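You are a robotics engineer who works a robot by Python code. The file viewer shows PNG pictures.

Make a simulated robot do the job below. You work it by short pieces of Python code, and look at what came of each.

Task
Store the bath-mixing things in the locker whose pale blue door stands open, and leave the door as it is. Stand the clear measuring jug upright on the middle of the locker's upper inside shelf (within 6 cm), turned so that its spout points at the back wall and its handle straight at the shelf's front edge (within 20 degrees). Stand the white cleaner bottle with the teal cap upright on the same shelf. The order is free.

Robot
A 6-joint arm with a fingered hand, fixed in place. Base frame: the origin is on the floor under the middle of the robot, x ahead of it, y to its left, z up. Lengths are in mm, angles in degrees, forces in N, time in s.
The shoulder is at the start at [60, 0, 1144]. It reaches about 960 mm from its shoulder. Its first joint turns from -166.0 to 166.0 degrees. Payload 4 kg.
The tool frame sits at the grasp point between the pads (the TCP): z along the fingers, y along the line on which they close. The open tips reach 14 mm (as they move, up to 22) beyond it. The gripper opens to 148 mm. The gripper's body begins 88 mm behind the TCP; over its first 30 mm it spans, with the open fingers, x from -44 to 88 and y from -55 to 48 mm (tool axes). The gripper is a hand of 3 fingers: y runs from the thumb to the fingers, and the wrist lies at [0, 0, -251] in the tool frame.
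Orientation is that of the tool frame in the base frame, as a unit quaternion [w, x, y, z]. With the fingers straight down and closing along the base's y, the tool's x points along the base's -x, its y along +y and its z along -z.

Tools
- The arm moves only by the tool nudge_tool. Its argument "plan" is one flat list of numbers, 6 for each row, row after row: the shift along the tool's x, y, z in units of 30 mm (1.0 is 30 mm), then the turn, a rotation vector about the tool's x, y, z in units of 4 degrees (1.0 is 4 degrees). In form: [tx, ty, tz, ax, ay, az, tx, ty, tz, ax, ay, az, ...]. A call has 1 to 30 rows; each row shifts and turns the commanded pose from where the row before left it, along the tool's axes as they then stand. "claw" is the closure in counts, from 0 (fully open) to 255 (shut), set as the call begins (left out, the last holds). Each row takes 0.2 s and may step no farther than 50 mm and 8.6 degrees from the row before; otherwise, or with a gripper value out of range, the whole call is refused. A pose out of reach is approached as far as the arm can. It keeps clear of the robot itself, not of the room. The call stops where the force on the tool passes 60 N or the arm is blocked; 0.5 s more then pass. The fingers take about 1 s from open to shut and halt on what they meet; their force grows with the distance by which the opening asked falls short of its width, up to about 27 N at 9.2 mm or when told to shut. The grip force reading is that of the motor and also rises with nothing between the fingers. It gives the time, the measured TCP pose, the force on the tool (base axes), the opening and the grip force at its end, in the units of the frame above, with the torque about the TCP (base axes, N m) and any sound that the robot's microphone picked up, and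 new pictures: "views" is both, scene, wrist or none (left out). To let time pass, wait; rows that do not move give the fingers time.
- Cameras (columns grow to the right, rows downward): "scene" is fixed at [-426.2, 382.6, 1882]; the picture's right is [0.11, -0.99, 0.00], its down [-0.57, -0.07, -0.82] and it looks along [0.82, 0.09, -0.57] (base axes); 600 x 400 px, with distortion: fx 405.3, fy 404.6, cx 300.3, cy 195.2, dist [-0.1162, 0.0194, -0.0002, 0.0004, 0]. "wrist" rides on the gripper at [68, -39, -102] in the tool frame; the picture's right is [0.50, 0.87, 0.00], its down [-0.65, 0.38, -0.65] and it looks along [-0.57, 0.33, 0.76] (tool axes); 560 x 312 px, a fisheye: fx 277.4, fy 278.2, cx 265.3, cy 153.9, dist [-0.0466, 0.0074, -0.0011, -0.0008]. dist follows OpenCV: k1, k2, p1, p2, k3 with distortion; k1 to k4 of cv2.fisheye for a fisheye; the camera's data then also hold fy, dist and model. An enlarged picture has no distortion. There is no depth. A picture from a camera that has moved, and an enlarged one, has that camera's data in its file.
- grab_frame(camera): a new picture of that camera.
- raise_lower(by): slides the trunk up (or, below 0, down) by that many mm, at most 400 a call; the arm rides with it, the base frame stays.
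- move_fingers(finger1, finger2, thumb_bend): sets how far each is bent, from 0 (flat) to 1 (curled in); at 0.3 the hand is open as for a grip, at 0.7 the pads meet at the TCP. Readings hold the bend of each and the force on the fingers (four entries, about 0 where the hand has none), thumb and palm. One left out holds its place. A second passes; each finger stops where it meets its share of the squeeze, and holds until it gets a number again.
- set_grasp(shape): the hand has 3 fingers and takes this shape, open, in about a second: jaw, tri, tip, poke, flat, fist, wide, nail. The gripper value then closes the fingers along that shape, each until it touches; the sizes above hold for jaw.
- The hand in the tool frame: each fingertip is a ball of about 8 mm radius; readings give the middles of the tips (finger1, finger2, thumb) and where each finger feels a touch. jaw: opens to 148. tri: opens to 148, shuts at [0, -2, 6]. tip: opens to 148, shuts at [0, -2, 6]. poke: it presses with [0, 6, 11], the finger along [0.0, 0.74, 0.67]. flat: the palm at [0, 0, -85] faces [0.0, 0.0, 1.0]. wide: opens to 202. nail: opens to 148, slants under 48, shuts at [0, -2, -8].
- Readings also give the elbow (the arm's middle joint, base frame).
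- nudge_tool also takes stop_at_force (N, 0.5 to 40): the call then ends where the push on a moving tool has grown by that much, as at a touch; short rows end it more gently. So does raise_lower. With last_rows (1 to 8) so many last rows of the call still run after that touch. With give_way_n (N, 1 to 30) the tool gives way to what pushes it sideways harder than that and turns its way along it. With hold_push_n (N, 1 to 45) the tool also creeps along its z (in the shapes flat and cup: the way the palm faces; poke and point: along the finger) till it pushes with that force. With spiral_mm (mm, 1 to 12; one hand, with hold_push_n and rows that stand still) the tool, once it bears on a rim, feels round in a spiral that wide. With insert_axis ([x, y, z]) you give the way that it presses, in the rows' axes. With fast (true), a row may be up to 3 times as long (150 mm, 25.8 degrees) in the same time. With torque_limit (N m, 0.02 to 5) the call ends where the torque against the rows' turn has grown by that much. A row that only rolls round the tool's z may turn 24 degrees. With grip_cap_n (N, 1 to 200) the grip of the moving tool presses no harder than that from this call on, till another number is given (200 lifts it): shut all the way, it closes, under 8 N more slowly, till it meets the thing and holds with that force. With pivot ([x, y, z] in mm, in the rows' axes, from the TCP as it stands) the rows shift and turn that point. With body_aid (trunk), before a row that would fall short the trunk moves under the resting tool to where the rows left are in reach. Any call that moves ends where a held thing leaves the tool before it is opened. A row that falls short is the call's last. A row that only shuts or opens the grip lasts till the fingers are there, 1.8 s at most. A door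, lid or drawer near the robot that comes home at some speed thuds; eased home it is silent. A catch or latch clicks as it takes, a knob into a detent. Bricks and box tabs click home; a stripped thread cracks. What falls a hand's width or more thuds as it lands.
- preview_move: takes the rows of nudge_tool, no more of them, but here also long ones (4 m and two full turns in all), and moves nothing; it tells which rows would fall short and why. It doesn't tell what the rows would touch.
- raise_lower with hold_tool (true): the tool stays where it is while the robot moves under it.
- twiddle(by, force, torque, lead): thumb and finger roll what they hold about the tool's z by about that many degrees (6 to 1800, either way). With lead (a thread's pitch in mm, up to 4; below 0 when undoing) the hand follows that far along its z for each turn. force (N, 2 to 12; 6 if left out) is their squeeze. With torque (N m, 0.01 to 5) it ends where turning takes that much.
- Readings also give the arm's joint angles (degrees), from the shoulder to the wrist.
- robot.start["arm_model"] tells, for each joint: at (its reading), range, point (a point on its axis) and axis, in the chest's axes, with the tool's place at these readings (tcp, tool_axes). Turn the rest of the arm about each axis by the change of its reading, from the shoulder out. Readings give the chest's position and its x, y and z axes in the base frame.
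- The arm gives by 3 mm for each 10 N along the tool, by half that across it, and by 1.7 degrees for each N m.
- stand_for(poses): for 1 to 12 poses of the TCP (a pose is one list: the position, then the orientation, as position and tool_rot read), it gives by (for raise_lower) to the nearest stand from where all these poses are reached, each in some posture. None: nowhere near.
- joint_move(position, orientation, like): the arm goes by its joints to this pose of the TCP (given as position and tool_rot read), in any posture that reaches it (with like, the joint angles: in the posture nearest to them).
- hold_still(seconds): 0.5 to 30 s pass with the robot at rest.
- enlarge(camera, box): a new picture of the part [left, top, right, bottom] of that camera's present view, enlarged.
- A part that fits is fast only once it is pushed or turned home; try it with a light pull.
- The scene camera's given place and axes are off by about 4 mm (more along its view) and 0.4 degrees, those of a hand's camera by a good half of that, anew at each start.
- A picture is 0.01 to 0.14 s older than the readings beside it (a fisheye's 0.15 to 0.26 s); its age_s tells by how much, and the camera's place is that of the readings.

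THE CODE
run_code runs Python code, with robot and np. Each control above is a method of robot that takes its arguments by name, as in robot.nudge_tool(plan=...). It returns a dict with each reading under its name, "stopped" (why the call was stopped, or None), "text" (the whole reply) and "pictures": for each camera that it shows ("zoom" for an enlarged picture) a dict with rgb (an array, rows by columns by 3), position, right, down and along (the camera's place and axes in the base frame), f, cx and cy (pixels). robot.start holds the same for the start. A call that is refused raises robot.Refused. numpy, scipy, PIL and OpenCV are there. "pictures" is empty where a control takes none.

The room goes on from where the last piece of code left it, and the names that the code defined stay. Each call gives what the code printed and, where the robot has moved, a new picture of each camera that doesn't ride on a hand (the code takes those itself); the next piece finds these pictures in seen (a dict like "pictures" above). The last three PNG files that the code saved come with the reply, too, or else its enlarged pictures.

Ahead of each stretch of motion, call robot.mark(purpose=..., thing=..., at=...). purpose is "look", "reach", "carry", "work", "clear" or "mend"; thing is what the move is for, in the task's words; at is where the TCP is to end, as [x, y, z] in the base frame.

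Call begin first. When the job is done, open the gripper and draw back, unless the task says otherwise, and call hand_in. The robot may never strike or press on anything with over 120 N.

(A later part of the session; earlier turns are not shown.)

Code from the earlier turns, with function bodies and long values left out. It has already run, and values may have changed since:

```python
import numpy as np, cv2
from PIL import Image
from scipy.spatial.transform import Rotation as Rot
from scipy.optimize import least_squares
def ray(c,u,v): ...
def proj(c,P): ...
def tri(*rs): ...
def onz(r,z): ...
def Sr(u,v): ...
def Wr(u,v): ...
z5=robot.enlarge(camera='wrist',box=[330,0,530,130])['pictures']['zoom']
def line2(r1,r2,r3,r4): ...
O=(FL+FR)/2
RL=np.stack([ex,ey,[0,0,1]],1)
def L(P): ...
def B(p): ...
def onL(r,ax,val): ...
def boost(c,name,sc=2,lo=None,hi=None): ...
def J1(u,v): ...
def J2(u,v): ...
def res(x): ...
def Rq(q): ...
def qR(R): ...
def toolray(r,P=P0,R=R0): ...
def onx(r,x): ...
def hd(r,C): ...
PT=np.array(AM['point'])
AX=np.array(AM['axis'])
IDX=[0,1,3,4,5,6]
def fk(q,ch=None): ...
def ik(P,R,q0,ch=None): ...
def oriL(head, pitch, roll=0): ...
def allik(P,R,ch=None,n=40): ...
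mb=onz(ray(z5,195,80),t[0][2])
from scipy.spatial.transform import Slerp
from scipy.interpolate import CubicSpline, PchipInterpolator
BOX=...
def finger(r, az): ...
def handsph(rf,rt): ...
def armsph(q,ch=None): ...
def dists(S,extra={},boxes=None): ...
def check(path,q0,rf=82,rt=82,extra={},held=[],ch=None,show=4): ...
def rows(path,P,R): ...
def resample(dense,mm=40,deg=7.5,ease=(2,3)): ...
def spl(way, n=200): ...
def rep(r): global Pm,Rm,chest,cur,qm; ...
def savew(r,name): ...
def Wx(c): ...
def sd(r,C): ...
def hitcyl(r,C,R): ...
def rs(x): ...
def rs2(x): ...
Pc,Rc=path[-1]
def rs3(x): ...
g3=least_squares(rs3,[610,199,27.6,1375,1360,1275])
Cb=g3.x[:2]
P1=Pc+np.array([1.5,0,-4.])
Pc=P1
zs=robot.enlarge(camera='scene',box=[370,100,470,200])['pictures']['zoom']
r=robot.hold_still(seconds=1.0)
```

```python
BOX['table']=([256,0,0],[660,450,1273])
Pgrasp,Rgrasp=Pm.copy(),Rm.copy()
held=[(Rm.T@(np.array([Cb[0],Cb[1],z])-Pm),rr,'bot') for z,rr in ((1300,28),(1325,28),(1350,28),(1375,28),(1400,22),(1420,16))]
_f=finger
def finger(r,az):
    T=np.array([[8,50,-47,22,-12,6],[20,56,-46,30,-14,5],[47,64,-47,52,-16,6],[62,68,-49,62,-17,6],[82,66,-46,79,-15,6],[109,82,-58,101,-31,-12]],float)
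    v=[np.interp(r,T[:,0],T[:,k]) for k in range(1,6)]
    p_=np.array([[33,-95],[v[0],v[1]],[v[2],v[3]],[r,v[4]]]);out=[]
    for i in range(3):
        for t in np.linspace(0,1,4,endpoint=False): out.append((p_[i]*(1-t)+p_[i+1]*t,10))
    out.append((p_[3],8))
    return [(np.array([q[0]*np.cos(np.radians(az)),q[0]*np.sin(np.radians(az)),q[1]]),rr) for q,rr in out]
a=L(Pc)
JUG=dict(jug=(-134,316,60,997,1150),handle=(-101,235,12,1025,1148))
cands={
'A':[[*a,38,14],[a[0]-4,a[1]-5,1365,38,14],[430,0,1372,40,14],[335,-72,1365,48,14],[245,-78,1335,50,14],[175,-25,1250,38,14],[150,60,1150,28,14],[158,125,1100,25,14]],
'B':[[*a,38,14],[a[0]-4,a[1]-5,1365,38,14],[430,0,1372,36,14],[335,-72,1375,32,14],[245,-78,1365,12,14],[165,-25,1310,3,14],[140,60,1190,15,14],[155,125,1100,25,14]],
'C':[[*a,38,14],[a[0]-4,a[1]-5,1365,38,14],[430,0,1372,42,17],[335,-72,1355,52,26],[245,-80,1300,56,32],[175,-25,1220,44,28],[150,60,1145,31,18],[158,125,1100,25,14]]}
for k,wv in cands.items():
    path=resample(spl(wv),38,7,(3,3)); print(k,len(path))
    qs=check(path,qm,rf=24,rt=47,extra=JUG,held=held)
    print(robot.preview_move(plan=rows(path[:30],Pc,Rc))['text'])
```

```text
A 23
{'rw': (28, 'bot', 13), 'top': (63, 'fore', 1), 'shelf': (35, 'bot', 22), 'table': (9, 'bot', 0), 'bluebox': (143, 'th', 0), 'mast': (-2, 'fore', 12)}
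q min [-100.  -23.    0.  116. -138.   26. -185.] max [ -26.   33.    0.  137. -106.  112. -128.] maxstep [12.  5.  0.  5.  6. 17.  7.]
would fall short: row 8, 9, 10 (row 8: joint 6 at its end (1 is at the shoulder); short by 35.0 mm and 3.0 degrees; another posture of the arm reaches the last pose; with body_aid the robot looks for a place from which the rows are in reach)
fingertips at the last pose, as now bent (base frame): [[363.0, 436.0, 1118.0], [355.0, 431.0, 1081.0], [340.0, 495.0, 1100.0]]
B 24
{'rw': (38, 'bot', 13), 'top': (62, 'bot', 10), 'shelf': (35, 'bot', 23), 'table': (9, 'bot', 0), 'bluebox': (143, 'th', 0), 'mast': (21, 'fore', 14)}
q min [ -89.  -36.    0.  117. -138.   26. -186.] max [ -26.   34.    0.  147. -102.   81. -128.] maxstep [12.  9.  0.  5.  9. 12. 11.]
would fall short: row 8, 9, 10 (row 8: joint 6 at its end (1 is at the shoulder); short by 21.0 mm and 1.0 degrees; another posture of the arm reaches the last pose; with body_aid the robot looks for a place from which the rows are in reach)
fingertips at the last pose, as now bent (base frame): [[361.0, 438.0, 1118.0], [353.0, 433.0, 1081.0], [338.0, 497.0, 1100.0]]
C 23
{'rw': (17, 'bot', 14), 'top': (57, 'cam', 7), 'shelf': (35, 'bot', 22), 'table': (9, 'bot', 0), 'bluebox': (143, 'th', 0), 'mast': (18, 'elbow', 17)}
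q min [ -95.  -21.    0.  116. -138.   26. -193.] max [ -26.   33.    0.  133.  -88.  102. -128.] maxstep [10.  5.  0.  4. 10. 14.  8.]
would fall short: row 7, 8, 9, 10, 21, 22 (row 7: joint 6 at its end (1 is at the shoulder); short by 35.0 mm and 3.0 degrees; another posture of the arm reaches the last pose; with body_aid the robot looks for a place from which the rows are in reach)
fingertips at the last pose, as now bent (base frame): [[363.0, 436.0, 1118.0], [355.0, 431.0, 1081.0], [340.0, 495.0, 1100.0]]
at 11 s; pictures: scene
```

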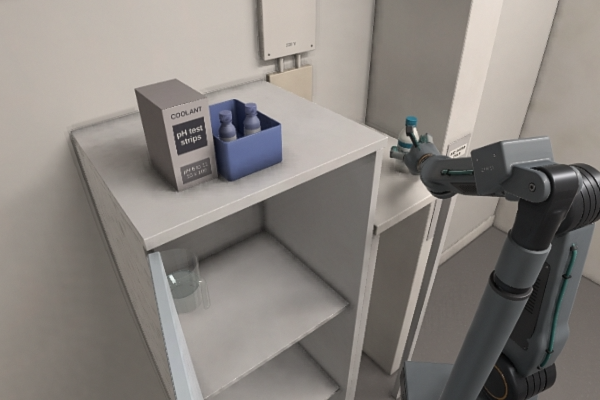

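```python
import time
def ikf(P,R,q,ch=None,it=6):
    q=np.array(q,float)
    for _ in range(it):
        p_,R_,Ts=fk(q,ch); e=np.r_[P-p_,Rot.from_matrix(R@R_.T).as_rotvec()]
        if np.linalg.norm(e[:3])<.02 and np.linalg.norm(e[3:])<1e-4: break
        J=np.zeros((6,6))
        for k,i in enumerate(IDX):
            ax=Ts[k][0]@AX[i]; pt=Ts[k][0]@PT[i]+Ts[k][1]; J[:3,k]=np.cross(ax,p_-pt);J[3:,k]=ax
        dq=np.degrees(np.linalg.solve(J,e)); q[IDX]+=dq*min(1,25/np.abs(dq).max())
    return q
def show(wv,ext=JUG):
    path=resample(spl(wv),38,7,(3,3)); qs=check(path,qm,rf=24,rt=47,extra=ext,held=held); return path,qs
cands={
'D':[[*a,38,14],[a[0]-4,a[1]-5,1362,38,14],[455,15,1362,44,12],[390,-65,1335,54,10],[310,-80,1285,60,10],[230,-72,1235,58,10],[170,-15,1185,42,12],[152,65,1135,30,14],[158,125,1100,25,14]],
'E':[[*a,38,14],[a[0]-4,a[1]-5,1362,38,14],[455,15,1362,44,12],[390,-65,1335,56,10],[310,-80,1285,66,10],[230,-72,1235,68,10],[170,-15,1185,55,12],[152,65,1135,36,14],[158,125,1100,25,14]],
}
for k,wv in cands.items():
    print(k);path,qs=show(wv);print(len(path)); print(qs[:,IDX].round(0)[::2])
    print(robot.preview_move(plan=rows(path[:30],Pc,Rc))['text'])
```

```text
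D
{'rw': (24, 'bot', 14), 'top': (64, 'fore', 1), 'shelf': (35, 'bot', 21), 'table': (9, 'bot', 0), 'bluebox': (143, 'th', 0), 'mast': (-2, 'elbow', 15)}
q min [ -99.  -17.    0.  117. -138.   27. -171.] max [ -26.   33.    0.  142. -104.  112. -128.] maxstep [10.  6.  0.  5.  7. 15.  5.]
22
[[ -26.    2.  117. -135.   28. -142.]
 [ -29.   -3.  122. -128.   30. -149.]
 [ -39.  -12.  131. -120.   44. -159.]
 [ -55.  -17.  139. -116.   68. -168.]
 [ -75.  -12.  142. -114.   97. -171.]
 [ -88.   -1.  140. -110.  110. -165.]
 [ -96.   10.  137. -105.  112. -159.]
 [ -99.   17.  135. -106.  105. -151.]
 [ -95.   21.  136. -115.   92. -141.]
 [ -87.   28.  134. -128.   84. -133.]
 [ -82.   33.  131. -137.   82. -129.]]
every row is in reach
fingertips at the last pose, as now bent (base frame): [[363.0, 437.0, 1118.0], [355.0, 432.0, 1081.0], [340.0, 495.0, 1100.0]]
E
{'rw': (20, 'th', 12), 'top': (64, 'fore', 1), 'shelf': (35, 'bot', 21), 'table': (9, 'bot', 0), 'bluebox': (143, 'th', 0), 'mast': (0, 'elbow', 14)}
q min [ -97.  -17.    0.  117. -138.   27. -171.] max [ -26.   33.    0.  141. -102.  119. -128.] maxstep [11.  7.  0.  5.  9. 17.  6.]
22
[[ -26.    2.  117. -135.   28. -142.]
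 [ -29.   -3.  122. -128.   30. -149.]
 [ -39.  -12.  131. -120.   44. -159.]
 [ -55.  -17.  139. -116.   69. -168.]
 [ -75.  -10.  140. -113.  101. -171.]
 [ -87.    3.  136. -108.  115. -167.]
 [ -93.   14.  130. -103.  119. -163.]
 [ -97.   22.  125. -102.  113. -157.]
 [ -95.   26.  127. -108.   98. -147.]
 [ -88.   29.  130. -123.   86. -136.]
 [ -82.   33.  131. -136.   82. -129.]]
every row is in reach
fingertips at the last pose, as now bent (base frame): [[363.0, 436.0, 1118.0], [355.0, 431.0, 1081.0], [340.0, 495.0, 1100.0]]
at 11 s; pictures: scene
```

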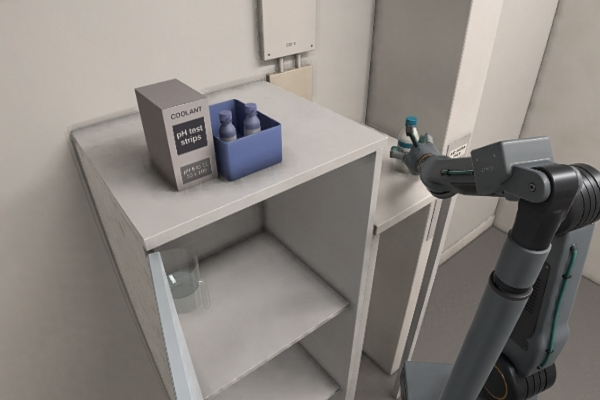

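```python
sl=[(ray(z5,213,0),1),(ray(z5,178,75),1),(ray(z5,300,0),-1),(ray(z5,225,90),-1),(Sr(1108,990),1),(Sr(1228,700),1),(Sr(1255,990),-1),(Sr(1328,750),-1)]
print([round(sd(r,mb[:2]),1) for r,s_ in sl])
gm=least_squares(lambda x:[abs(sd(r,x[:2]))-x[2] for r,s_ in sl],[-65,165,30]);print(gm.x,gm.fun,L([*gm.x[:2],0]))
he=robot.enlarge(camera='scene',box=[450,120,600,400])['pictures']['zoom']
im=np.clip(he['rgb'].astype(float)*1.8,0,255).astype(np.uint8); im=cv2.resize(im,None,fx=2.2,fy=2.2,interpolation=cv2.INTER_CUBIC)
P_,R_,Ts=fk(qm); tr=lambda k,p_:Ts[k][0]@p_+Ts[k][1]
E=tr(2,PT[3]);ax=Ts[2][0]@AX[3];Sh=tr(0,PT[1])
for C in (E,Sh,(E+Sh)/2,tr(2,PT[4])):
  for t in (-60,-40,0,40,60):
    u,v=proj(he,C+ax*t)[0]*2.2; cv2.circle(im,(int(u),int(v)),4,(255,0,0) if t else (0,255,0),-1)
for z in range(1200,1750,100):
    u,v=proj(he,[*gm.x[:2],z])[0]*2.2; cv2.circle(im,(int(u),int(v)),4,(255,255,0),-1)
Image.fromarray(im).save('he.png')
```

```text
[np.float64(30.3), np.float64(16.4), np.float64(-21.1), np.float64(-27.1), np.float64(16.2), np.float64(17.6), np.float64(-59.7), np.float64(-33.7)]
[-121.12  187.13   27.73] [  8.59  -7.75  -3.4    3.67  -0.79   0.41  10.85 -11.58] [   6.53 -392.58    0.  ]
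at 11 s; pictures: he.png
```

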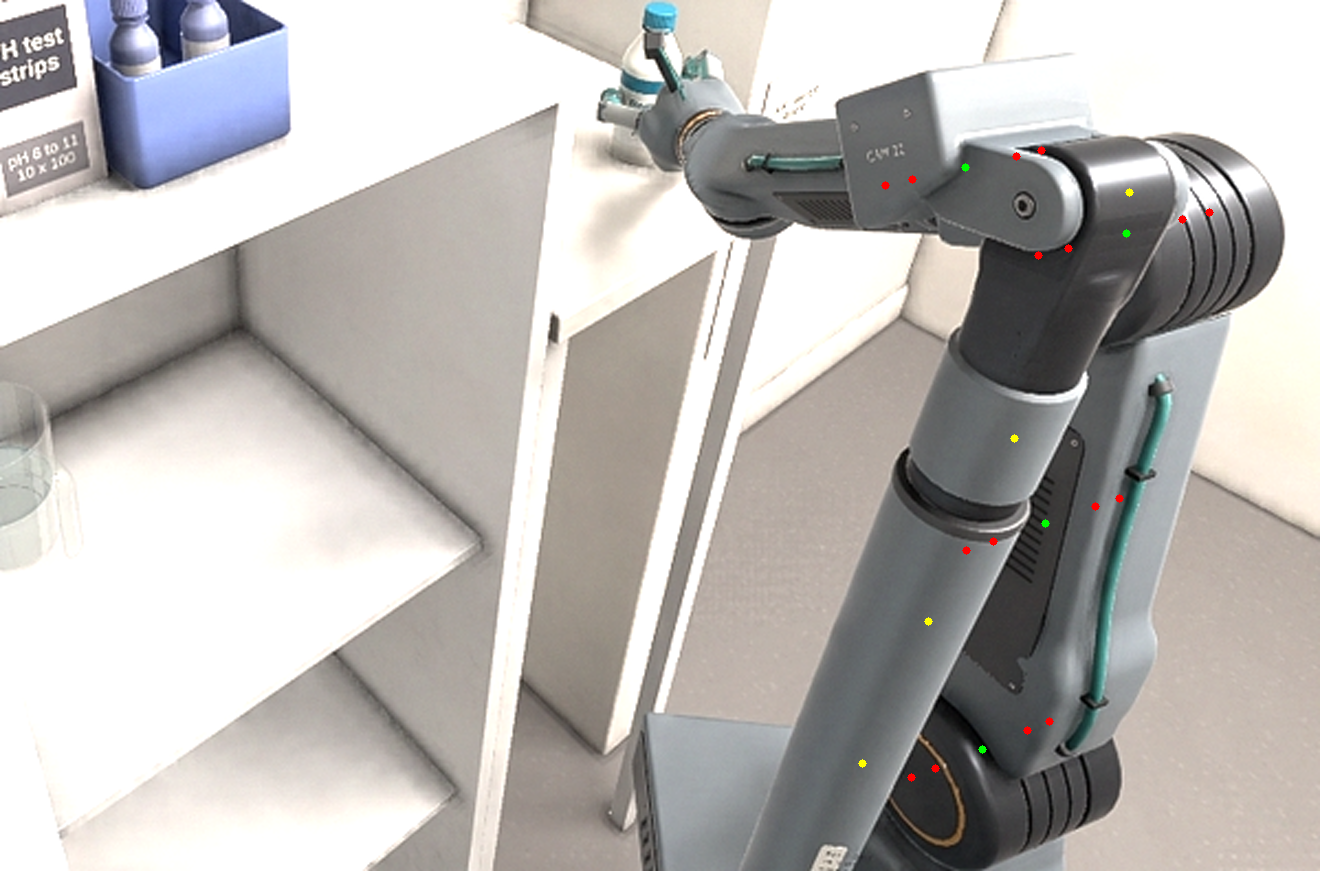

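```python
HS=handsph(24,47)+held; HC=np.array([h[0] for h in HS])[::2]; HR=np.array([h[1] for h in HS])[::2]
HC=np.vstack([HC,[h[0] for h in held]]);HR=np.r_[HR,[h[1] for h in held]]
def boxd(C,r,k):
    lo,hi=BOX[k]; return (np.linalg.norm(np.maximum(0,np.maximum(np.array(lo)-C,C-np.array(hi))),axis=1)-r).min()
w0=np.array(cands['D'],float); 
def mk(x):
    w=w0.copy(); w[2:8]=x.reshape(6,5); return w
QS=None
def cost(x):
    w=mk(x); f=PchipInterpolator(np.arange(9),w); V=f(np.linspace(1,8,22)); out=[];q=qm.copy();Q=[]
    for n,v in enumerate(V):
        P=B(v[:3]);R=oriL(v[3],v[4]); q=ikf(P,R,q if QS is None else QS[n]);Q.append(q)
        A=armsph(q);C=np.vstack([P+HC@R.T,[s_[0] for s_ in A]]);r=np.r_[HR,[s_[1] for s_ in A]];C=(C-O)@RL
        out+=[max(0,36-boxd(C,r,'rw')),max(0,36-boxd(C,r,'top')),max(0,20-boxd(C,r,'table')),0.7*max(0,28-(np.hypot(C[:,0]-60,C[:,1]+366)-35-r).min()),3*max(0,-168-q[6]),3*max(0,q[3]-143),2*max(0,-155-q[4]),0.35*(v[4]-14)]
    Q=np.array(Q);cost.Q=Q
    return np.r_[out,0.25*np.diff(V[:,:3],2,axis=0).ravel(),0.6*np.diff(V[:,3:],2,axis=0).ravel(),0.08*np.diff(Q,axis=0).ravel()]
x0=w0[2:8].ravel();cost(x0);QS=cost.Q
t0=time.time();op=least_squares(cost,x0,diff_step=None,x_scale=np.tile([10,10,10,3,2],6),max_nfev=25,jac=lambda x:(lambda c0:np.stack([(cost(x+np.eye(30)[i]*.3)-c0)/.3 for i in range(30)],1))(cost(x)));print(time.time()-t0,op.cost)
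wv=mk(op.x);print(wv.round(0))
path,qs=show(wv);print(len(path));print(qs[:,IDX].round(0)[::2])
print(robot.preview_move(plan=rows(path[:30],Pc,Rc))['text'])
```

```text
46.388174057006836 188.92315138471815
[[ 530.  121. 1341.   38.   14.]
 [ 526.  116. 1362.   38.   14.]
 [ 475.   16. 1369.   45.   13.]
 [ 402.  -69. 1327.   56.   10.]
 [ 308.  -94. 1273.   66.   12.]
 [ 224.  -88. 1247.   72.   20.]
 [ 161.   -7. 1229.   48.   23.]
 [ 169.   76. 1168.   28.   15.]
 [ 158.  125. 1100.   25.   14.]]
{'rw': (32, 'bot', 15), 'top': (64, 'fore', 1), 'shelf': (35, 'bot', 24), 'table': (9, 'bot', 0), 'bluebox': (143, 'th', 0), 'mast': (17, 'elbow', 15)}
q min [ -97.  -17.    0.  117. -138.   27. -168.] max [ -26.   33.    0.  143.  -94.  118. -128.] maxstep [10.  6.  0.  6. 12. 15. 10.]
25
[[ -26.    2.  117. -135.   28. -142.]
 [ -29.   -3.  121. -126.   29. -151.]
 [ -37.  -12.  130. -117.   42. -162.]
 [ -51.  -17.  139. -116.   66. -167.]
 [ -71.  -13.  143. -115.   95. -168.]
 [ -85.   -2.  140. -108.  111. -166.]
 [ -92.    7.  129.  -98.  117. -167.]
 [ -96.   12.  121.  -94.  114. -168.]
 [ -96.   12.  122.  -95.  101. -166.]
 [ -92.   12.  128. -103.   85. -157.]
 [ -85.   19.  135. -125.   79. -139.]
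 [ -81.   29.  133. -136.   80. -130.]
 [ -80.   33.  131. -138.   81. -128.]]
every row is in reach
fingertips at the last pose, as now bent (base frame): [[363.0, 437.0, 1118.0], [355.0, 432.0, 1081.0], [340.0, 495.0, 1100.0]]
at 11 s; pictures: scene
```

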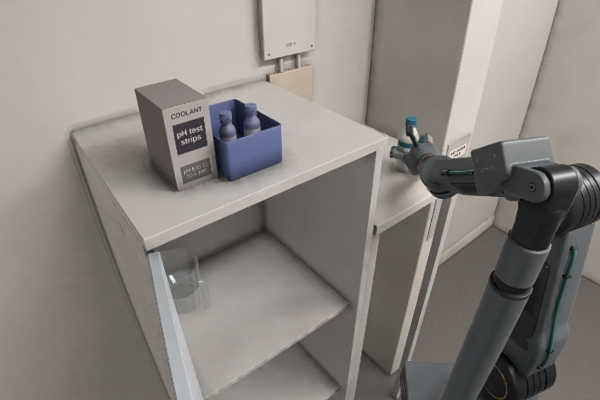

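```python
tp=resample(spl([[-40,120,1085,-3,3],[-97,305,1077,-3,3],[-30,255,1087,8,3],[30,210,1077,19,3],[-10,95,1077,19,3]]),30,6)
check(tp,[-83,50,0,100,-156,68,-133],rf=65,rt=109,extra=dict(bottle=(147,135,29,997,1165)))
path=resample(spl(wv),33,6,(3,3));print(len(path)); qs=check(path,qm,rf=24,rt=47,extra=JUG,held=held)
pv=robot.preview_move(plan=rows(path,Pc,Rc))['text'];print(pv)
assert len(path)<=30 and 'every row is in reach' in pv
robot.mark(purpose='carry',thing='white cleaner bottle',at=B([158,125,1064]).round(0).tolist())
r=robot.nudge_tool(plan=rows(path,Pc,Rc)); rep(r)
Pc,Rc=path[-1]; print('err',Pm-Pc)
W4=savew(robot.grab_frame(camera='wrist'),'w4.png')
zs=robot.enlarge(camera='scene',box=[150,200,400,400])['pictures']['zoom']; boost(zs,'zs.png',2,10,220)
```

```text
{'lw': (18, 'th', 6), 'rw': (145, 'elbow', 7), 'top': (123, 'elbow', 10), 'back': (123, 'f1', 7), 'shelf': (14, 'f2', 18), 'door': (64, 'fore', 6), 'mast': (-6, 'upper', 18), 'bottle': (57, 'f1', 14)}
q min [-100.   45.    0.   86. -163.   69. -138.] max [ -83.   58.    0.  123. -135.   99. -127.] maxstep [10.  5.  0. 23.  7. 26.  6.]
28
{'rw': (32, 'bot', 17), 'top': (64, 'fore', 1), 'shelf': (35, 'bot', 27), 'table': (8, 'bot', 0), 'bluebox': (143, 'th', 0), 'mast': (17, 'elbow', 17)}
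q min [ -97.  -17.    0.  117. -138.   26. -168.] max [ -26.   33.    0.  143.  -94.  118. -128.] maxstep [ 9.  5.  0.  6. 10. 13.  9.]
every row is in reach
fingertips at the last pose, as now bent (base frame): [[363.0, 437.0, 1118.0], [355.0, 432.0, 1081.0], [340.0, 495.0, 1099.0]]
t: 17.1
position: [352.0, 448.5, 1100.8]
tool_rot: [-0.109, 0.776, 0.141, 0.605]
force: [0.4, -0.2, -2.0]
wrist_torque: [-0.01, 0.01, -0.02]
finger_gap: 61.6
grasp_force: 18.4
shape: jaw
bend: [0.63, 0.6, 0.48]
finger forces: [11.8, 10.0, 0.0, 0.0, 21.6, 0.0]
fingertips: [[17.3, 13.1, 3.3], [-22.7, 13.2, 4.0], [-0.3, -48.9, 6.2]]
touch: [[16.8, 8.6, 2.1], [-23.4, 8.0, 4.9], [-0.5, -45.9, 1.7]]
joint angles: [-80.1, 33.2, 0.0, 130.7, -138.8, 80.9, -128.1]
elbow: [102.2, 243.7, 1453.5]
joints allow a turn about the tool's z of: [300.0, -40.0]
trunk travel left (down, up): [-575.0, 15.0]
chest position: [-0.7, 1.4, 1143.6]
chest axes: [[1.0, 0.0, 0.0002], [0.0, 1.0, -0.0014], [-0.0002, 0.0014, 1.0]]
L [ 159.3   125.89 1100.8 ] head 24.8 pitch 14.1 roll 0.1
err [ 1.55 -0.28  0.8 ]
at 17 s; pictures: scene, w4.png, zs.png
```

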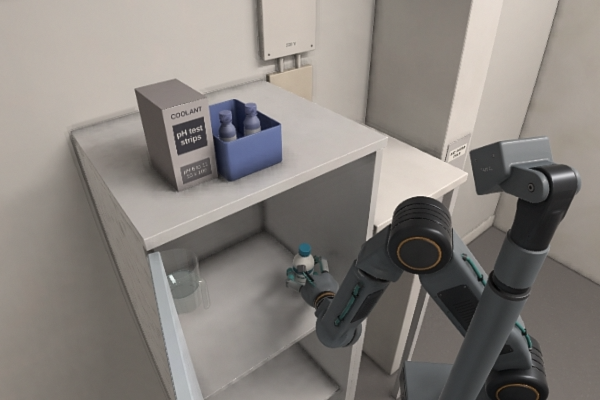

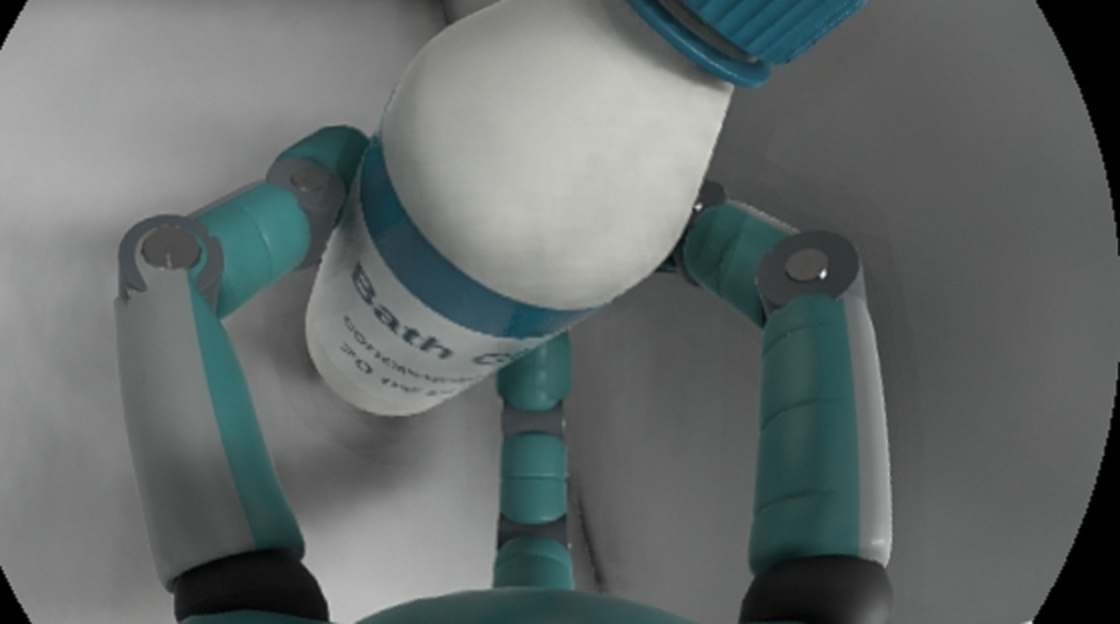

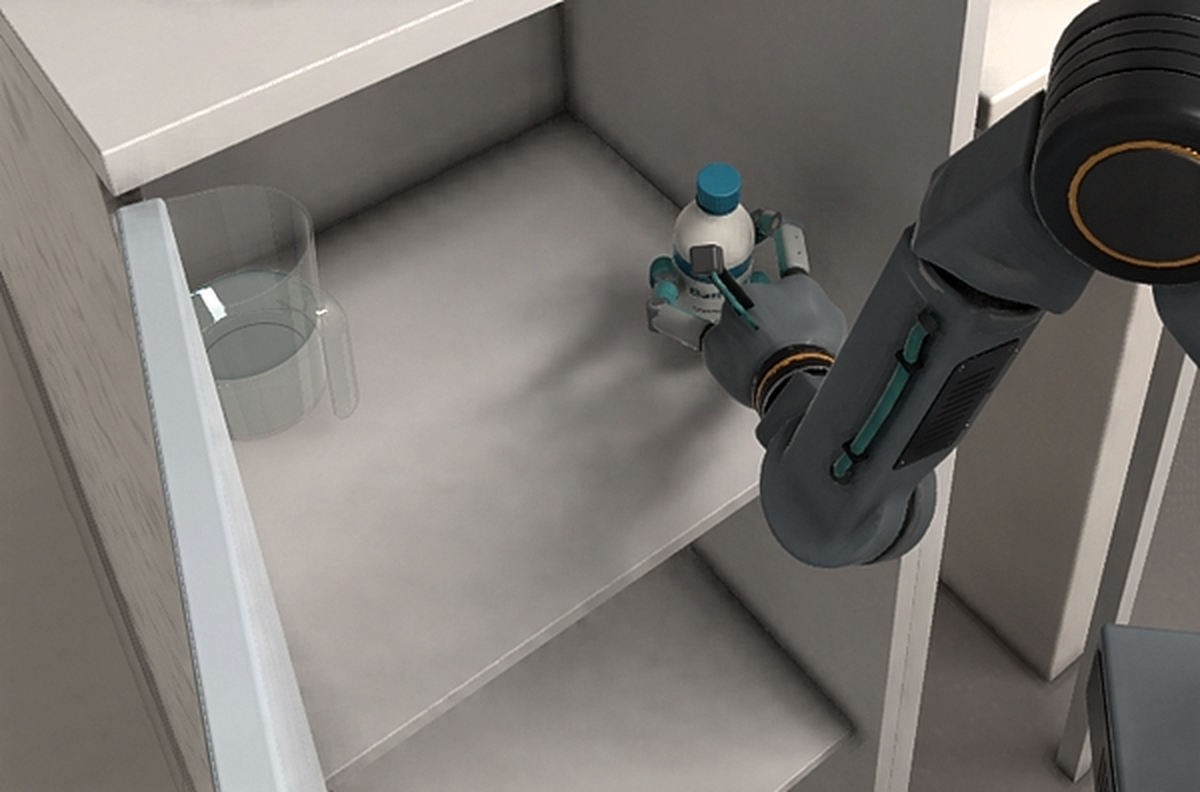

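```python
w4=Wx(W4)
o4={1373.63:[(383,125),(390,175),(420,235),(470,280),(530,304),(590,308)],1358.72:[(361,185),(372,235),(410,290),(465,325),(520,337)],1274.04:[(306,335),(318,372),(350,403),(395,416)]}
sil4=[w4(362,170),w4(314,288),w4(595,310),w4(445,398)]
def botfit(o4,sil4,wf,x0):
    def rs(x):
        C=x[:3];ax=np.array([x[3],x[4],1]);ax/=np.linalg.norm(ax);out=[]
        for o,d in sil4:
            n=np.cross(d,ax);n/=np.linalg.norm(n);out.append(2*(abs((o-C)@n)-28.5))
        for z,pts in o4.items():
            c=C+ax*(z-1274.04)
            for q in pts:
                o,d=wf(*q);P=o+d*((c-o)@ax)/(d@ax);out.append(.5*(np.linalg.norm(P-c)-28.5+(1.5 if z<1280 else 0)))
        return out
    return least_squares(rs,x0)
g=botfit(o4,sil4,w4,[*(Pm-[0,0,66]),0,0]);ax=np.array([g.x[3],g.x[4],1]);ax/=np.linalg.norm(ax)
print(L(g.x[:3]),'axis L',RL.T@ax,'tilt',np.degrees(np.arccos(ax[2])),'tool axis',Rm.T@ax,'base tool',Rm.T@(g.x[:3]-Pm),g.fun)
print('at grasp',Rgrasp.T@np.array([0,0,1]),Rgrasp.T@(np.array([*Cb,1274.04])-Pgrasp))
print('cap predicted',proj(zs,g.x[:3]+ax*157)*2,'seen ~ (719,180)')
print('shelf/right wall line',[onL(w4(*q),0,229) for q in [(603,585),(580,500),(447,15)]])
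zw=robot.enlarge(camera='wrist',box=[0,0,200,150])['pictures']['zoom']
```

```text
[ 146.06  144.67 1031.36] axis L [-0.03 -0.14  0.99] tilt 8.122493101211912 tool axis [ 0.93  0.03 -0.38] base tool [-64.5  -20.    28.09] [ 0.01 -0.28  0.23 -0.31  0.32 -0.01  0.1   0.02 -0.25  0.01  0.19 -0.02 -0.11 -0.25 -0.15  0.29  0.2   0.09  0.4 ]
at grasp [ 0.97  0.   -0.24] [-62.82 -11.25  21.82]
cap predicted [[719.03 179.69]] seen ~ (719,180)
shelf/right wall line [array([229.  ,  41.63, 997.14]), array([229.  ,  80.76, 998.05]), array([ 229.  ,  411.82, 1002.42])]
at 17 s; pictures: 053_zoom.png
```

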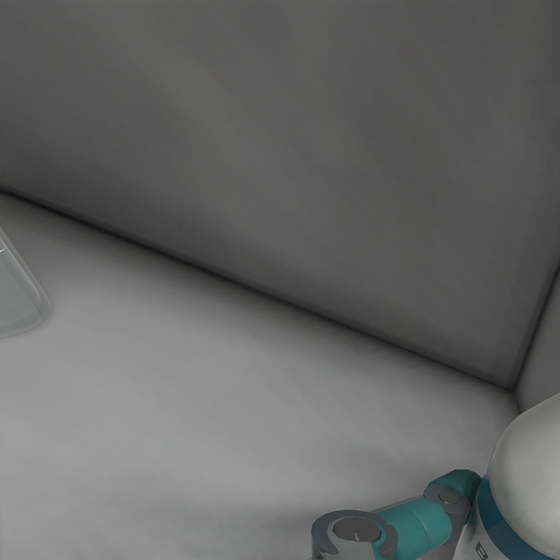

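```python
bt=Rm.T@(g.x[:3]-Pm)
rv=np.cross(ax,[0,0,1]); rv=rv/np.linalg.norm(rv)*np.arccos(ax[2])
Rn=Rot.from_rotvec(rv).as_matrix()@Rm
Pn=B([147,142,1008])-Rn@bt
def lin(P,R,P1,R1,n=40):
    sl=Slerp([0,1],Rot.from_matrix([R,R1])); return [(P+(P1-P)*t,sl(t).as_matrix()) for t in np.linspace(0,1,n)]
path=resample(lin(Pc,Rc,Pn,Rn),10,3,(1,1));print(len(path),L(Pn)); qs=check(path,qm,rf=24,rt=47,extra=JUG); print(qs[-1])
robot.mark(purpose='carry',thing='white cleaner bottle',at=(Pn-[0,0,10]).round(0).tolist())
r=robot.nudge_tool(plan=rows(path,Pc,Rc)); Pc,Rc=path[-1]; print(r['force'],r['stopped'])
path=[(Pc-np.array([0,0,3.*i]),Rc) for i in range(1,8)]
r=robot.nudge_tool(plan=rows(path,Pc,Rc),stop_at_force=3); rep(r)
print('base z',(Pm+Rm@bt)[2])
W5=savew(robot.grab_frame(camera='wrist'),'w5.png')
zs=robot.enlarge(camera='scene',box=[260,220,360,320])['pictures']['zoom']; boost(zs,'zs.png',2,10,200)
```

```text
4 [ 162.43  132.94 1078.92]
{'rw': (42, 'f1', 3), 'top': (118, 'fore', 3), 'shelf': (44, 'f2', 3), 'table': (69, 'f1', 3), 'mast': (48, 'upper', 0)}
q min [ -80.   32.    0.  128. -138.   69. -130.] max [ -78.   33.    0.  130. -133.   79. -128.] maxstep [1. 0. 0. 1. 2. 4. 1.]
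[ -77.61   32.39    0.    128.36 -132.7    69.09 -129.92]
[0.1, -0.7, -2.6] None
t: 20.2
position: [358.6, 451.2, 1066.6]
tool_rot: [-0.088, 0.815, 0.156, 0.551]
force: [0.1, 0.6, -1.2]
wrist_torque: [0.0, 0.0, -0.01]
finger_gap: 61.1
grasp_force: 17.9
shape: jaw
bend: [0.63, 0.61, 0.48]
finger forces: [11.5, 10.6, 0.0, 0.0, 22.3, 0.0]
fingertips: [[16.6, 12.7, 4.2], [-22.7, 13.2, 4.0], [-0.3, -48.9, 6.2]]
touch: [[17.8, 6.7, 2.2], [-21.0, 8.3, 4.8], [0.3, -46.4, 2.1]]
joint angles: [-77.6, 34.0, 0.0, 128.5, -133.9, 69.9, -128.0]
elbow: [117.7, 244.4, 1450.0]
joints allow a turn about the tool's z of: [300.0, -40.0]
trunk travel left (down, up): [-575.0, 15.0]
chest position: [-0.7, 1.4, 1143.5]
chest axes: [[1.0, 0.0, 0.0002], [0.0, 1.0, -0.0014], [-0.0002, 0.0014, 1.0]]
stopped in row 7: the force on the tool changed by as much as was asked; the commanded pose now lies on the row's line, as far along as the tool got
L [ 162.1   132.45 1066.6 ] head 25.4 pitch 22.2 roll 1.6
base z 995.7263392798822
at 20 s; pictures: scene, w5.png, zs.png
```

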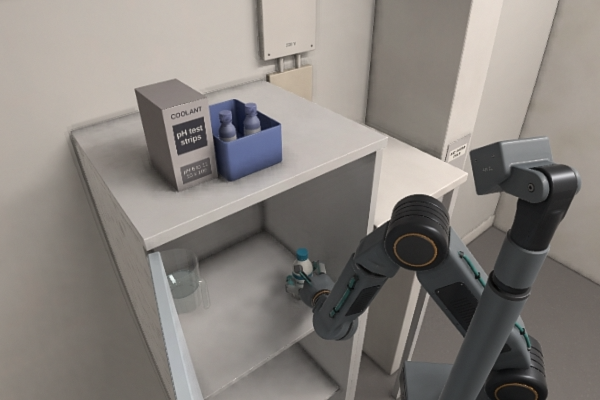

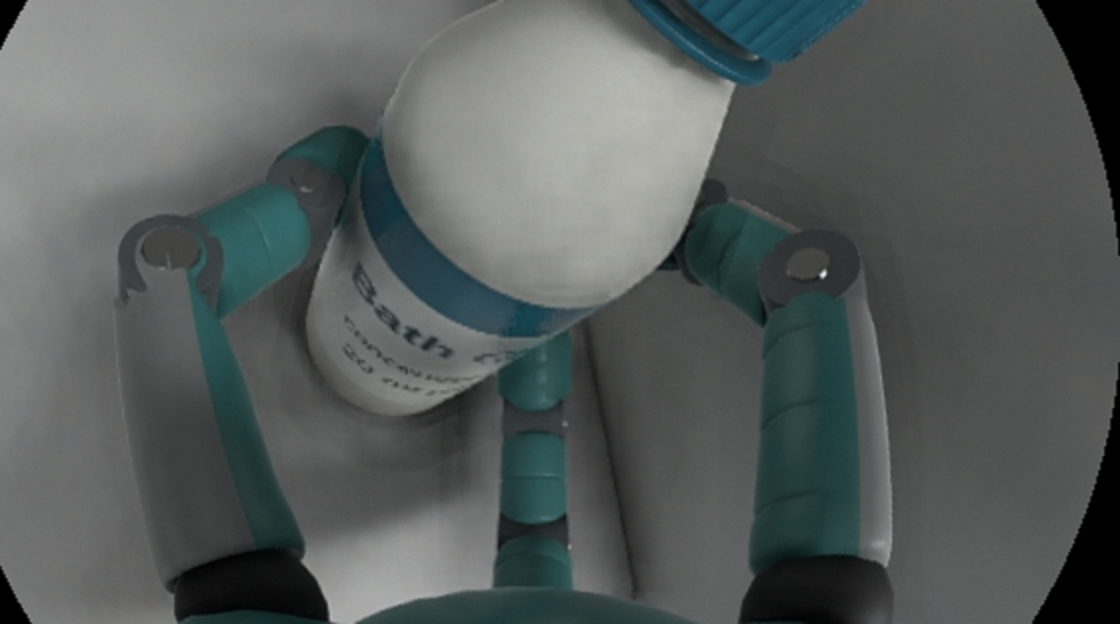

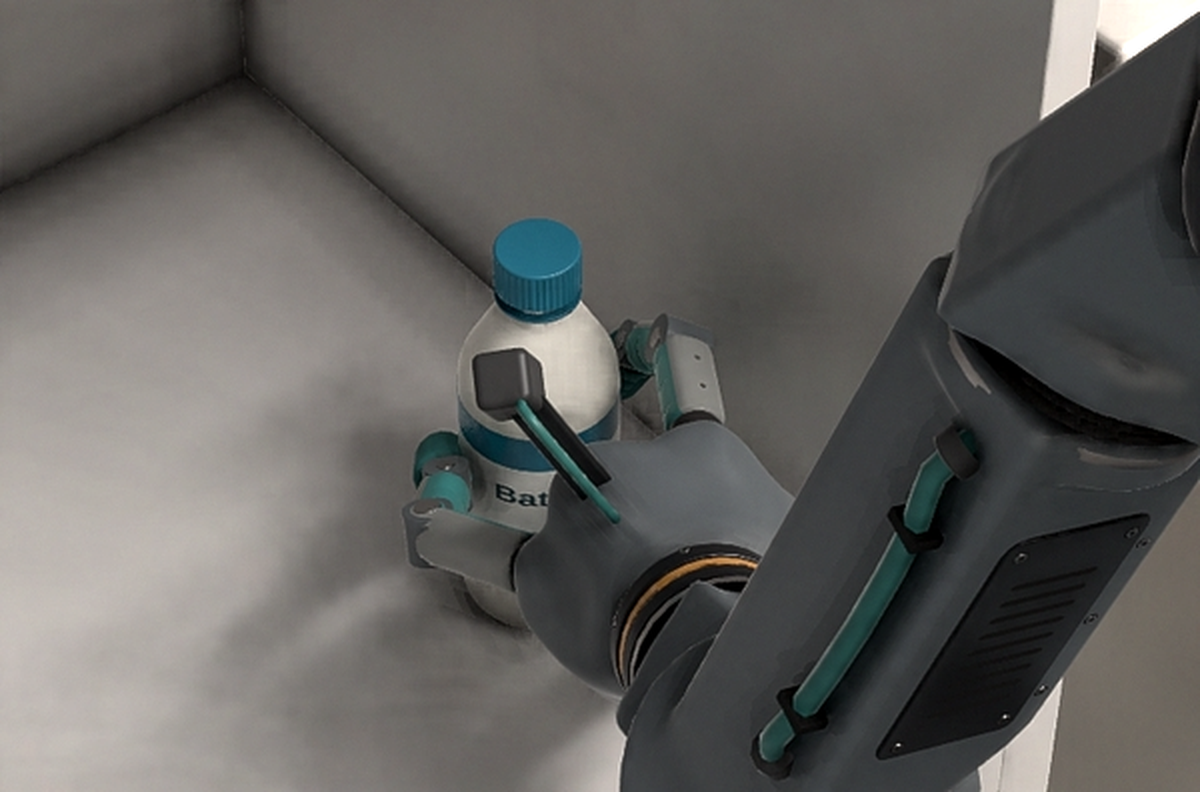

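```python
ZS=995.5; BOX['shelf']=([-229,26,977],[229,445,ZS])
robot.mark(purpose='clear',thing='white cleaner bottle',at=Pm.round(0).tolist())
r=robot.move_fingers(finger1=0.38,finger2=0.40,thumb_bend=0.12); rep(r)
Pc,Rc=Pm.copy(),Rc
W6=savew(robot.grab_frame(camera='wrist'),'w6.png')
he=robot.enlarge(camera='scene',box=[250,190,470,380])['pictures']['zoom']
im=np.clip(he['rgb'].astype(float)*1.6,0,255).astype(np.uint8); im=cv2.resize(im,None,fx=2.2,fy=2.2,interpolation=cv2.INTER_CUBIC)
for C,rr,nm in armsph(qm):
    u,v=proj(he,C)[0]*2.2; rad=rr*he['f']*2.2/((C-he['position'])@he['along']); cv2.circle(im,(int(u),int(v)),int(rad),(255,0,0) if nm in('wrist','house') else (0,200,0),1)
for tp_ in r['fingertips']:
    u,v=proj(he,Pm+Rm@np.array(tp_))[0]*2.2; cv2.circle(im,(int(u),int(v)),3,(255,255,0),-1)
Image.fromarray(im).save('he.png')
```

```text
t: 21.6
position: [359.4, 450.9, 1066.4]
tool_rot: [-0.088, 0.815, 0.156, 0.551]
force: [1.0, 0.1, 0.2]
mean force: [0.09, 0.06, -0.25]
wrist_torque: [-0.02, 0.02, 0.0]
finger_gap: 116.2
grasp_force: 0.0
shape: fingers
bend: [0.39, 0.4, 0.35]
finger forces: [0.1, 0.0, 0.0, 0.0, 0.1, 0.0]
fingertips: [[56.9, 32.6, 5.5], [-54.7, 32.3, 6.2], [-0.3, -84.7, 1.7]]
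joint angles: [-77.6, 34.0, 0.0, 128.6, -134.0, 69.9, -128.0]
elbow: [113.1, 240.9, 1447.6]
trunk travel left (down, up): [-575.0, 15.0]
chest position: [-0.7, 1.3, 1143.6]
chest axes: [[1.0, 0.0, 0.0003], [0.0, 1.0, -0.0013], [-0.0003, 0.0013, 1.0]]
L [ 162.88  132.8  1066.4 ] head 25.4 pitch 22.2 roll 1.6
at 22 s; pictures: scene, w6.png, he.png
```

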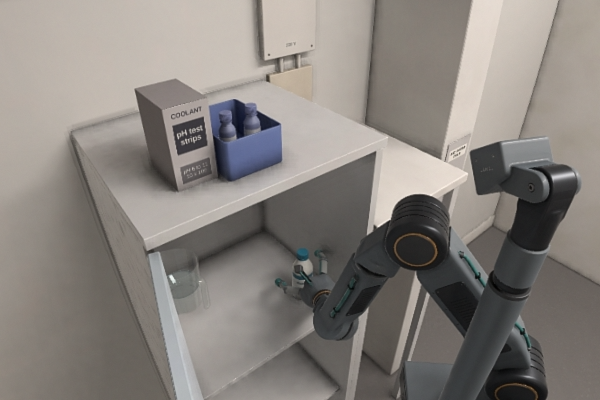

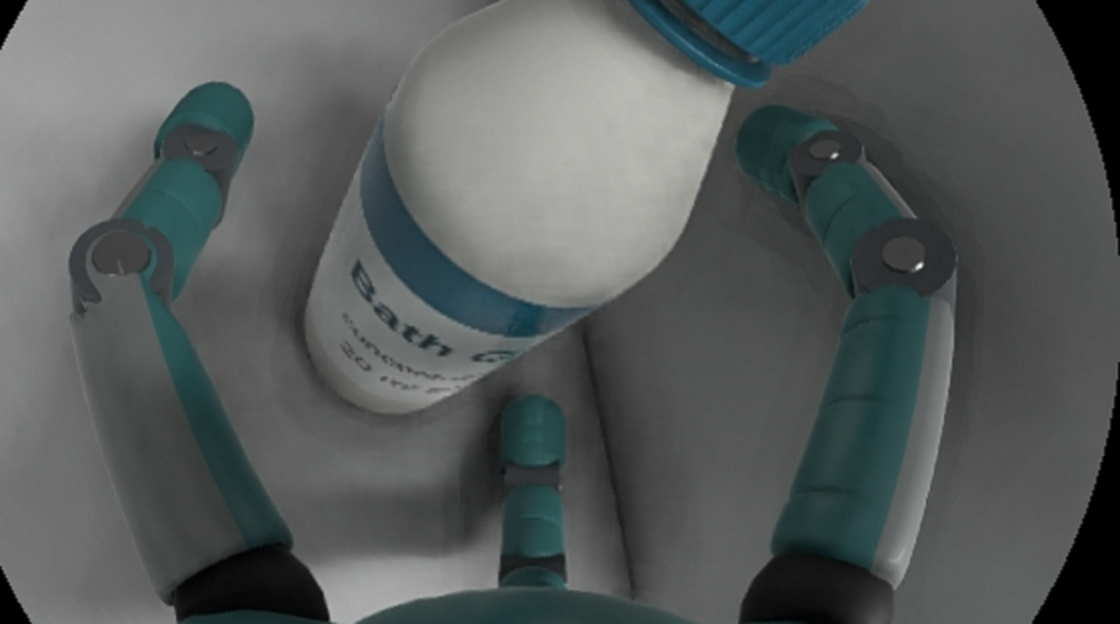

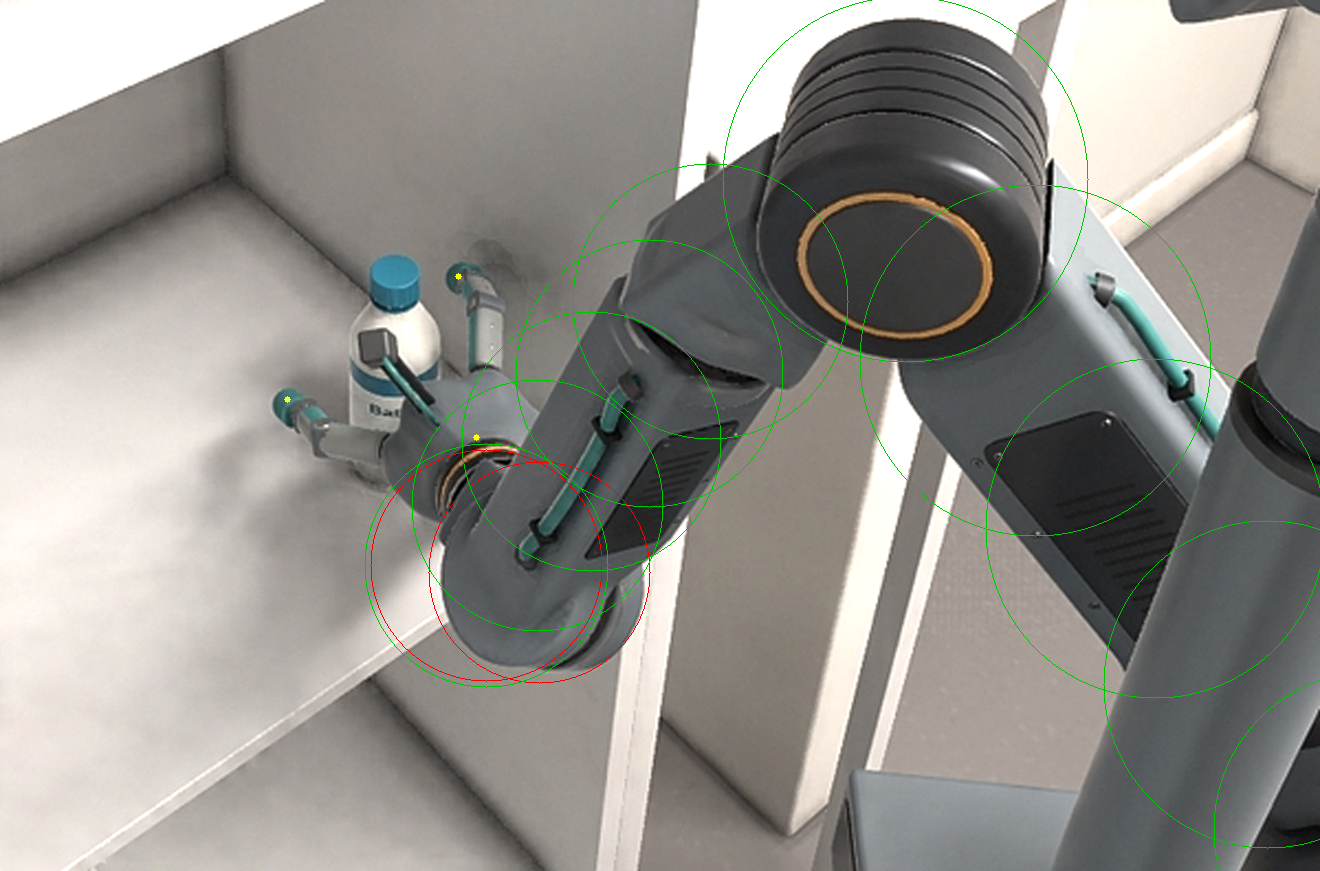

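```python
def armsph(q,ch=None):
    P,R,Ts=fk(q,ch); tr=lambda k,p_:Ts[k][0]@p_+Ts[k][1]
    W=tr(3,PT[5]); a5=Ts[3][0]@AX[5]; E=tr(2,PT[3]); J4=tr(2,PT[4]); Sh=tr(0,PT[1]); H=W-25*a5
    S=[(W,55,'wrist'),(H,50,'house'),(E,68,'elbow')]
    for t in np.linspace(0,1,5): S+=[(J4*(1-t)+H*t,52,'fore'),(Sh*(1-t)+E*t,65,'upper')]
    return S
EX=dict(JUG,bottle=(147,142,29,996,1160))
def withroll(dense,R_from):
    dR=Rot.from_matrix(dense[0][1].T@R_from).as_rotvec(); n=len(dense)
    return [(P,R@Rot.from_rotvec(dR*max(0,1-3*i/n)).as_matrix()) for i,(P,R) in enumerate(dense)]
a=L(Pc)
wv=[[*a,25.4,22.2],[135,74,1080,22,21],[70,58,1095,12,19],[-20,90,1102,7,15],[-78,160,1098,6,11]]
path=resample(withroll(spl(wv),Rc),28,6,(2,3));print(len(path))
qs=check(path,qm,rf=65,rt=115,extra=EX);print(qs[:,IDX].round(0)[::2])
print(robot.preview_move(plan=rows(path,Pc,Rc))['text'])
```

```text
15
{'lw': (27, 'th', 14), 'rw': (21, 'f1', 0), 'top': (123, 'elbow', 0), 'shelf': (11, 'f2', 0), 'table': (48, 'f1', 0), 'door': (78, 'fore', 14), 'mast': (2, 'upper', 9), 'jug': (99, 'th', 14), 'handle': (64, 'f1', 14), 'bottle': (12, 'f1', 0)}
q min [ -97.   28.    0.  107. -137.   71. -138.] max [ -78.   44.    0.  138. -133.   77. -124.] maxstep [3. 3. 0. 5. 2. 2. 2.]
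[[ -78.   34.  130. -134.   71. -128.]
 [ -84.   31.  136. -133.   74. -125.]
 [ -90.   29.  138. -135.   76. -124.]
 [ -94.   29.  136. -137.   76. -126.]
 [ -97.   33.  128. -136.   77. -129.]
 [ -97.   37.  119. -136.   77. -133.]
 [ -96.   42.  111. -137.   76. -136.]
 [ -95.   44.  107. -137.   76. -138.]]
every row is in reach
fingertips at the last pose, as now bent (base frame): [[241.0, 625.0, 1153.0], [224.0, 613.0, 1043.0], [155.0, 707.0, 1098.0]]
at 22 s; pictures: scene
```

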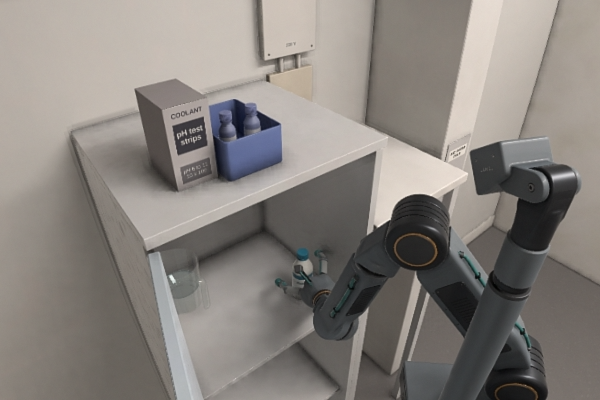

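```python
wv=[[*a,25.4,22.2],[135,72,1080,19,21],[72,56,1095,4,19],[-10,95,1102,-3,15],[-72,165,1098,-3,11]]
path=resample(withroll(spl(wv),Rc),28,6,(2,3));print(len(path))
qs=check(path,qm,rf=65,rt=115,extra=EX);print(qs[:,IDX].round(0)[::2])
print([round(dists([(P+R@p_,r_,nm) for p_,r_,nm in handsph(65,115)],EX)['bottle'][0]) for P,R in path])
pv=robot.preview_move(plan=rows(path,Pc,Rc))['text'];print(pv)
assert 'every row is in reach' in pv and qs[:,0].min()>-94 and qs[:,3].max()<146 and qs[:,4].min()>-160
robot.mark(purpose='reach',thing='clear measuring jug',at=B([-97,305,1072]).round(0).tolist())
r=robot.nudge_tool(plan=rows(path,Pc,Rc)); rep(r)
Pc,Rc=path[-1]; print('err',Pm-Pc)
W7=savew(robot.grab_frame(camera='wrist'),'w7.png')
k1=robot.enlarge(camera='wrist',box=[130,0,330,130])['pictures']['zoom']; boost(k1,'k1.png',2)
```

```text
15
{'lw': (35, 'th', 14), 'rw': (21, 'f1', 0), 'top': (123, 'elbow', 0), 'shelf': (11, 'f2', 0), 'table': (48, 'f1', 0), 'door': (115, 'th', 11), 'mast': (19, 'upper', 9), 'jug': (94, 'f1', 14), 'handle': (60, 'f1', 14), 'bottle': (12, 'f1', 0)}
q min [ -92.   27.    0.  113. -154.   71. -129.] max [ -78.   42.    0.  143. -134.   76. -120.] maxstep [3. 3. 0. 5. 5. 2. 2.]
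[[ -78.   34.  130. -134.   71. -127.]
 [ -83.   30.  137. -136.   74. -124.]
 [ -87.   27.  142. -144.   75. -120.]
 [ -90.   27.  142. -151.   76. -120.]
 [ -91.   30.  136. -154.   75. -122.]
 [ -92.   35.  126. -152.   74. -125.]
 [ -91.   40.  117. -151.   73. -128.]
 [ -91.   42.  113. -151.   72. -129.]]
[12, 14, 22, 25, 26, 34, 47, 60, 75, 91, 108, 125, 135, 141, 145]
every row is in reach
fingertips at the last pose, as now bent (base frame): [[251.0, 630.0, 1153.0], [236.0, 615.0, 1043.0], [153.0, 698.0, 1098.0]]
t: 25.3
position: [214.6, 640.2, 1096.8]
tool_rot: [-0.261, 0.705, 0.316, 0.579]
force: [-0.2, 0.0, -0.7]
wrist_torque: [0.0, -0.03, 0.02]
finger_gap: 133.7
grasp_force: 0.2
shape: fingers
bend: [0.38, 0.4, 0.3]
finger forces: [0.1, 0.0, 0.0, 0.0, 0.0, 0.1]
fingertips: [[57.6, 34.2, 5.6], [-54.7, 32.3, 6.2], [0.4, -102.6, -7.4]]
joint angles: [-91.0, 41.5, 0.0, 113.3, -150.6, 72.0, -129.0]
elbow: [52.5, 287.4, 1411.2]
joints allow a turn about the tool's z of: [300.0, -40.0]
trunk travel left (down, up): [-575.0, 15.0]
chest position: [-1.0, 1.6, 1143.6]
chest axes: [[1.0, 0.0, 0.0005], [0.0, 1.0, -0.0015], [-0.0005, 0.0015, 1.0]]
L [ -73.18  165.65 1096.8 ] head -3.1 pitch 11.2 roll -0.1
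err [-0.38  1.29 -1.2 ]
at 25 s; pictures: scene, w7.png, k1.png
```

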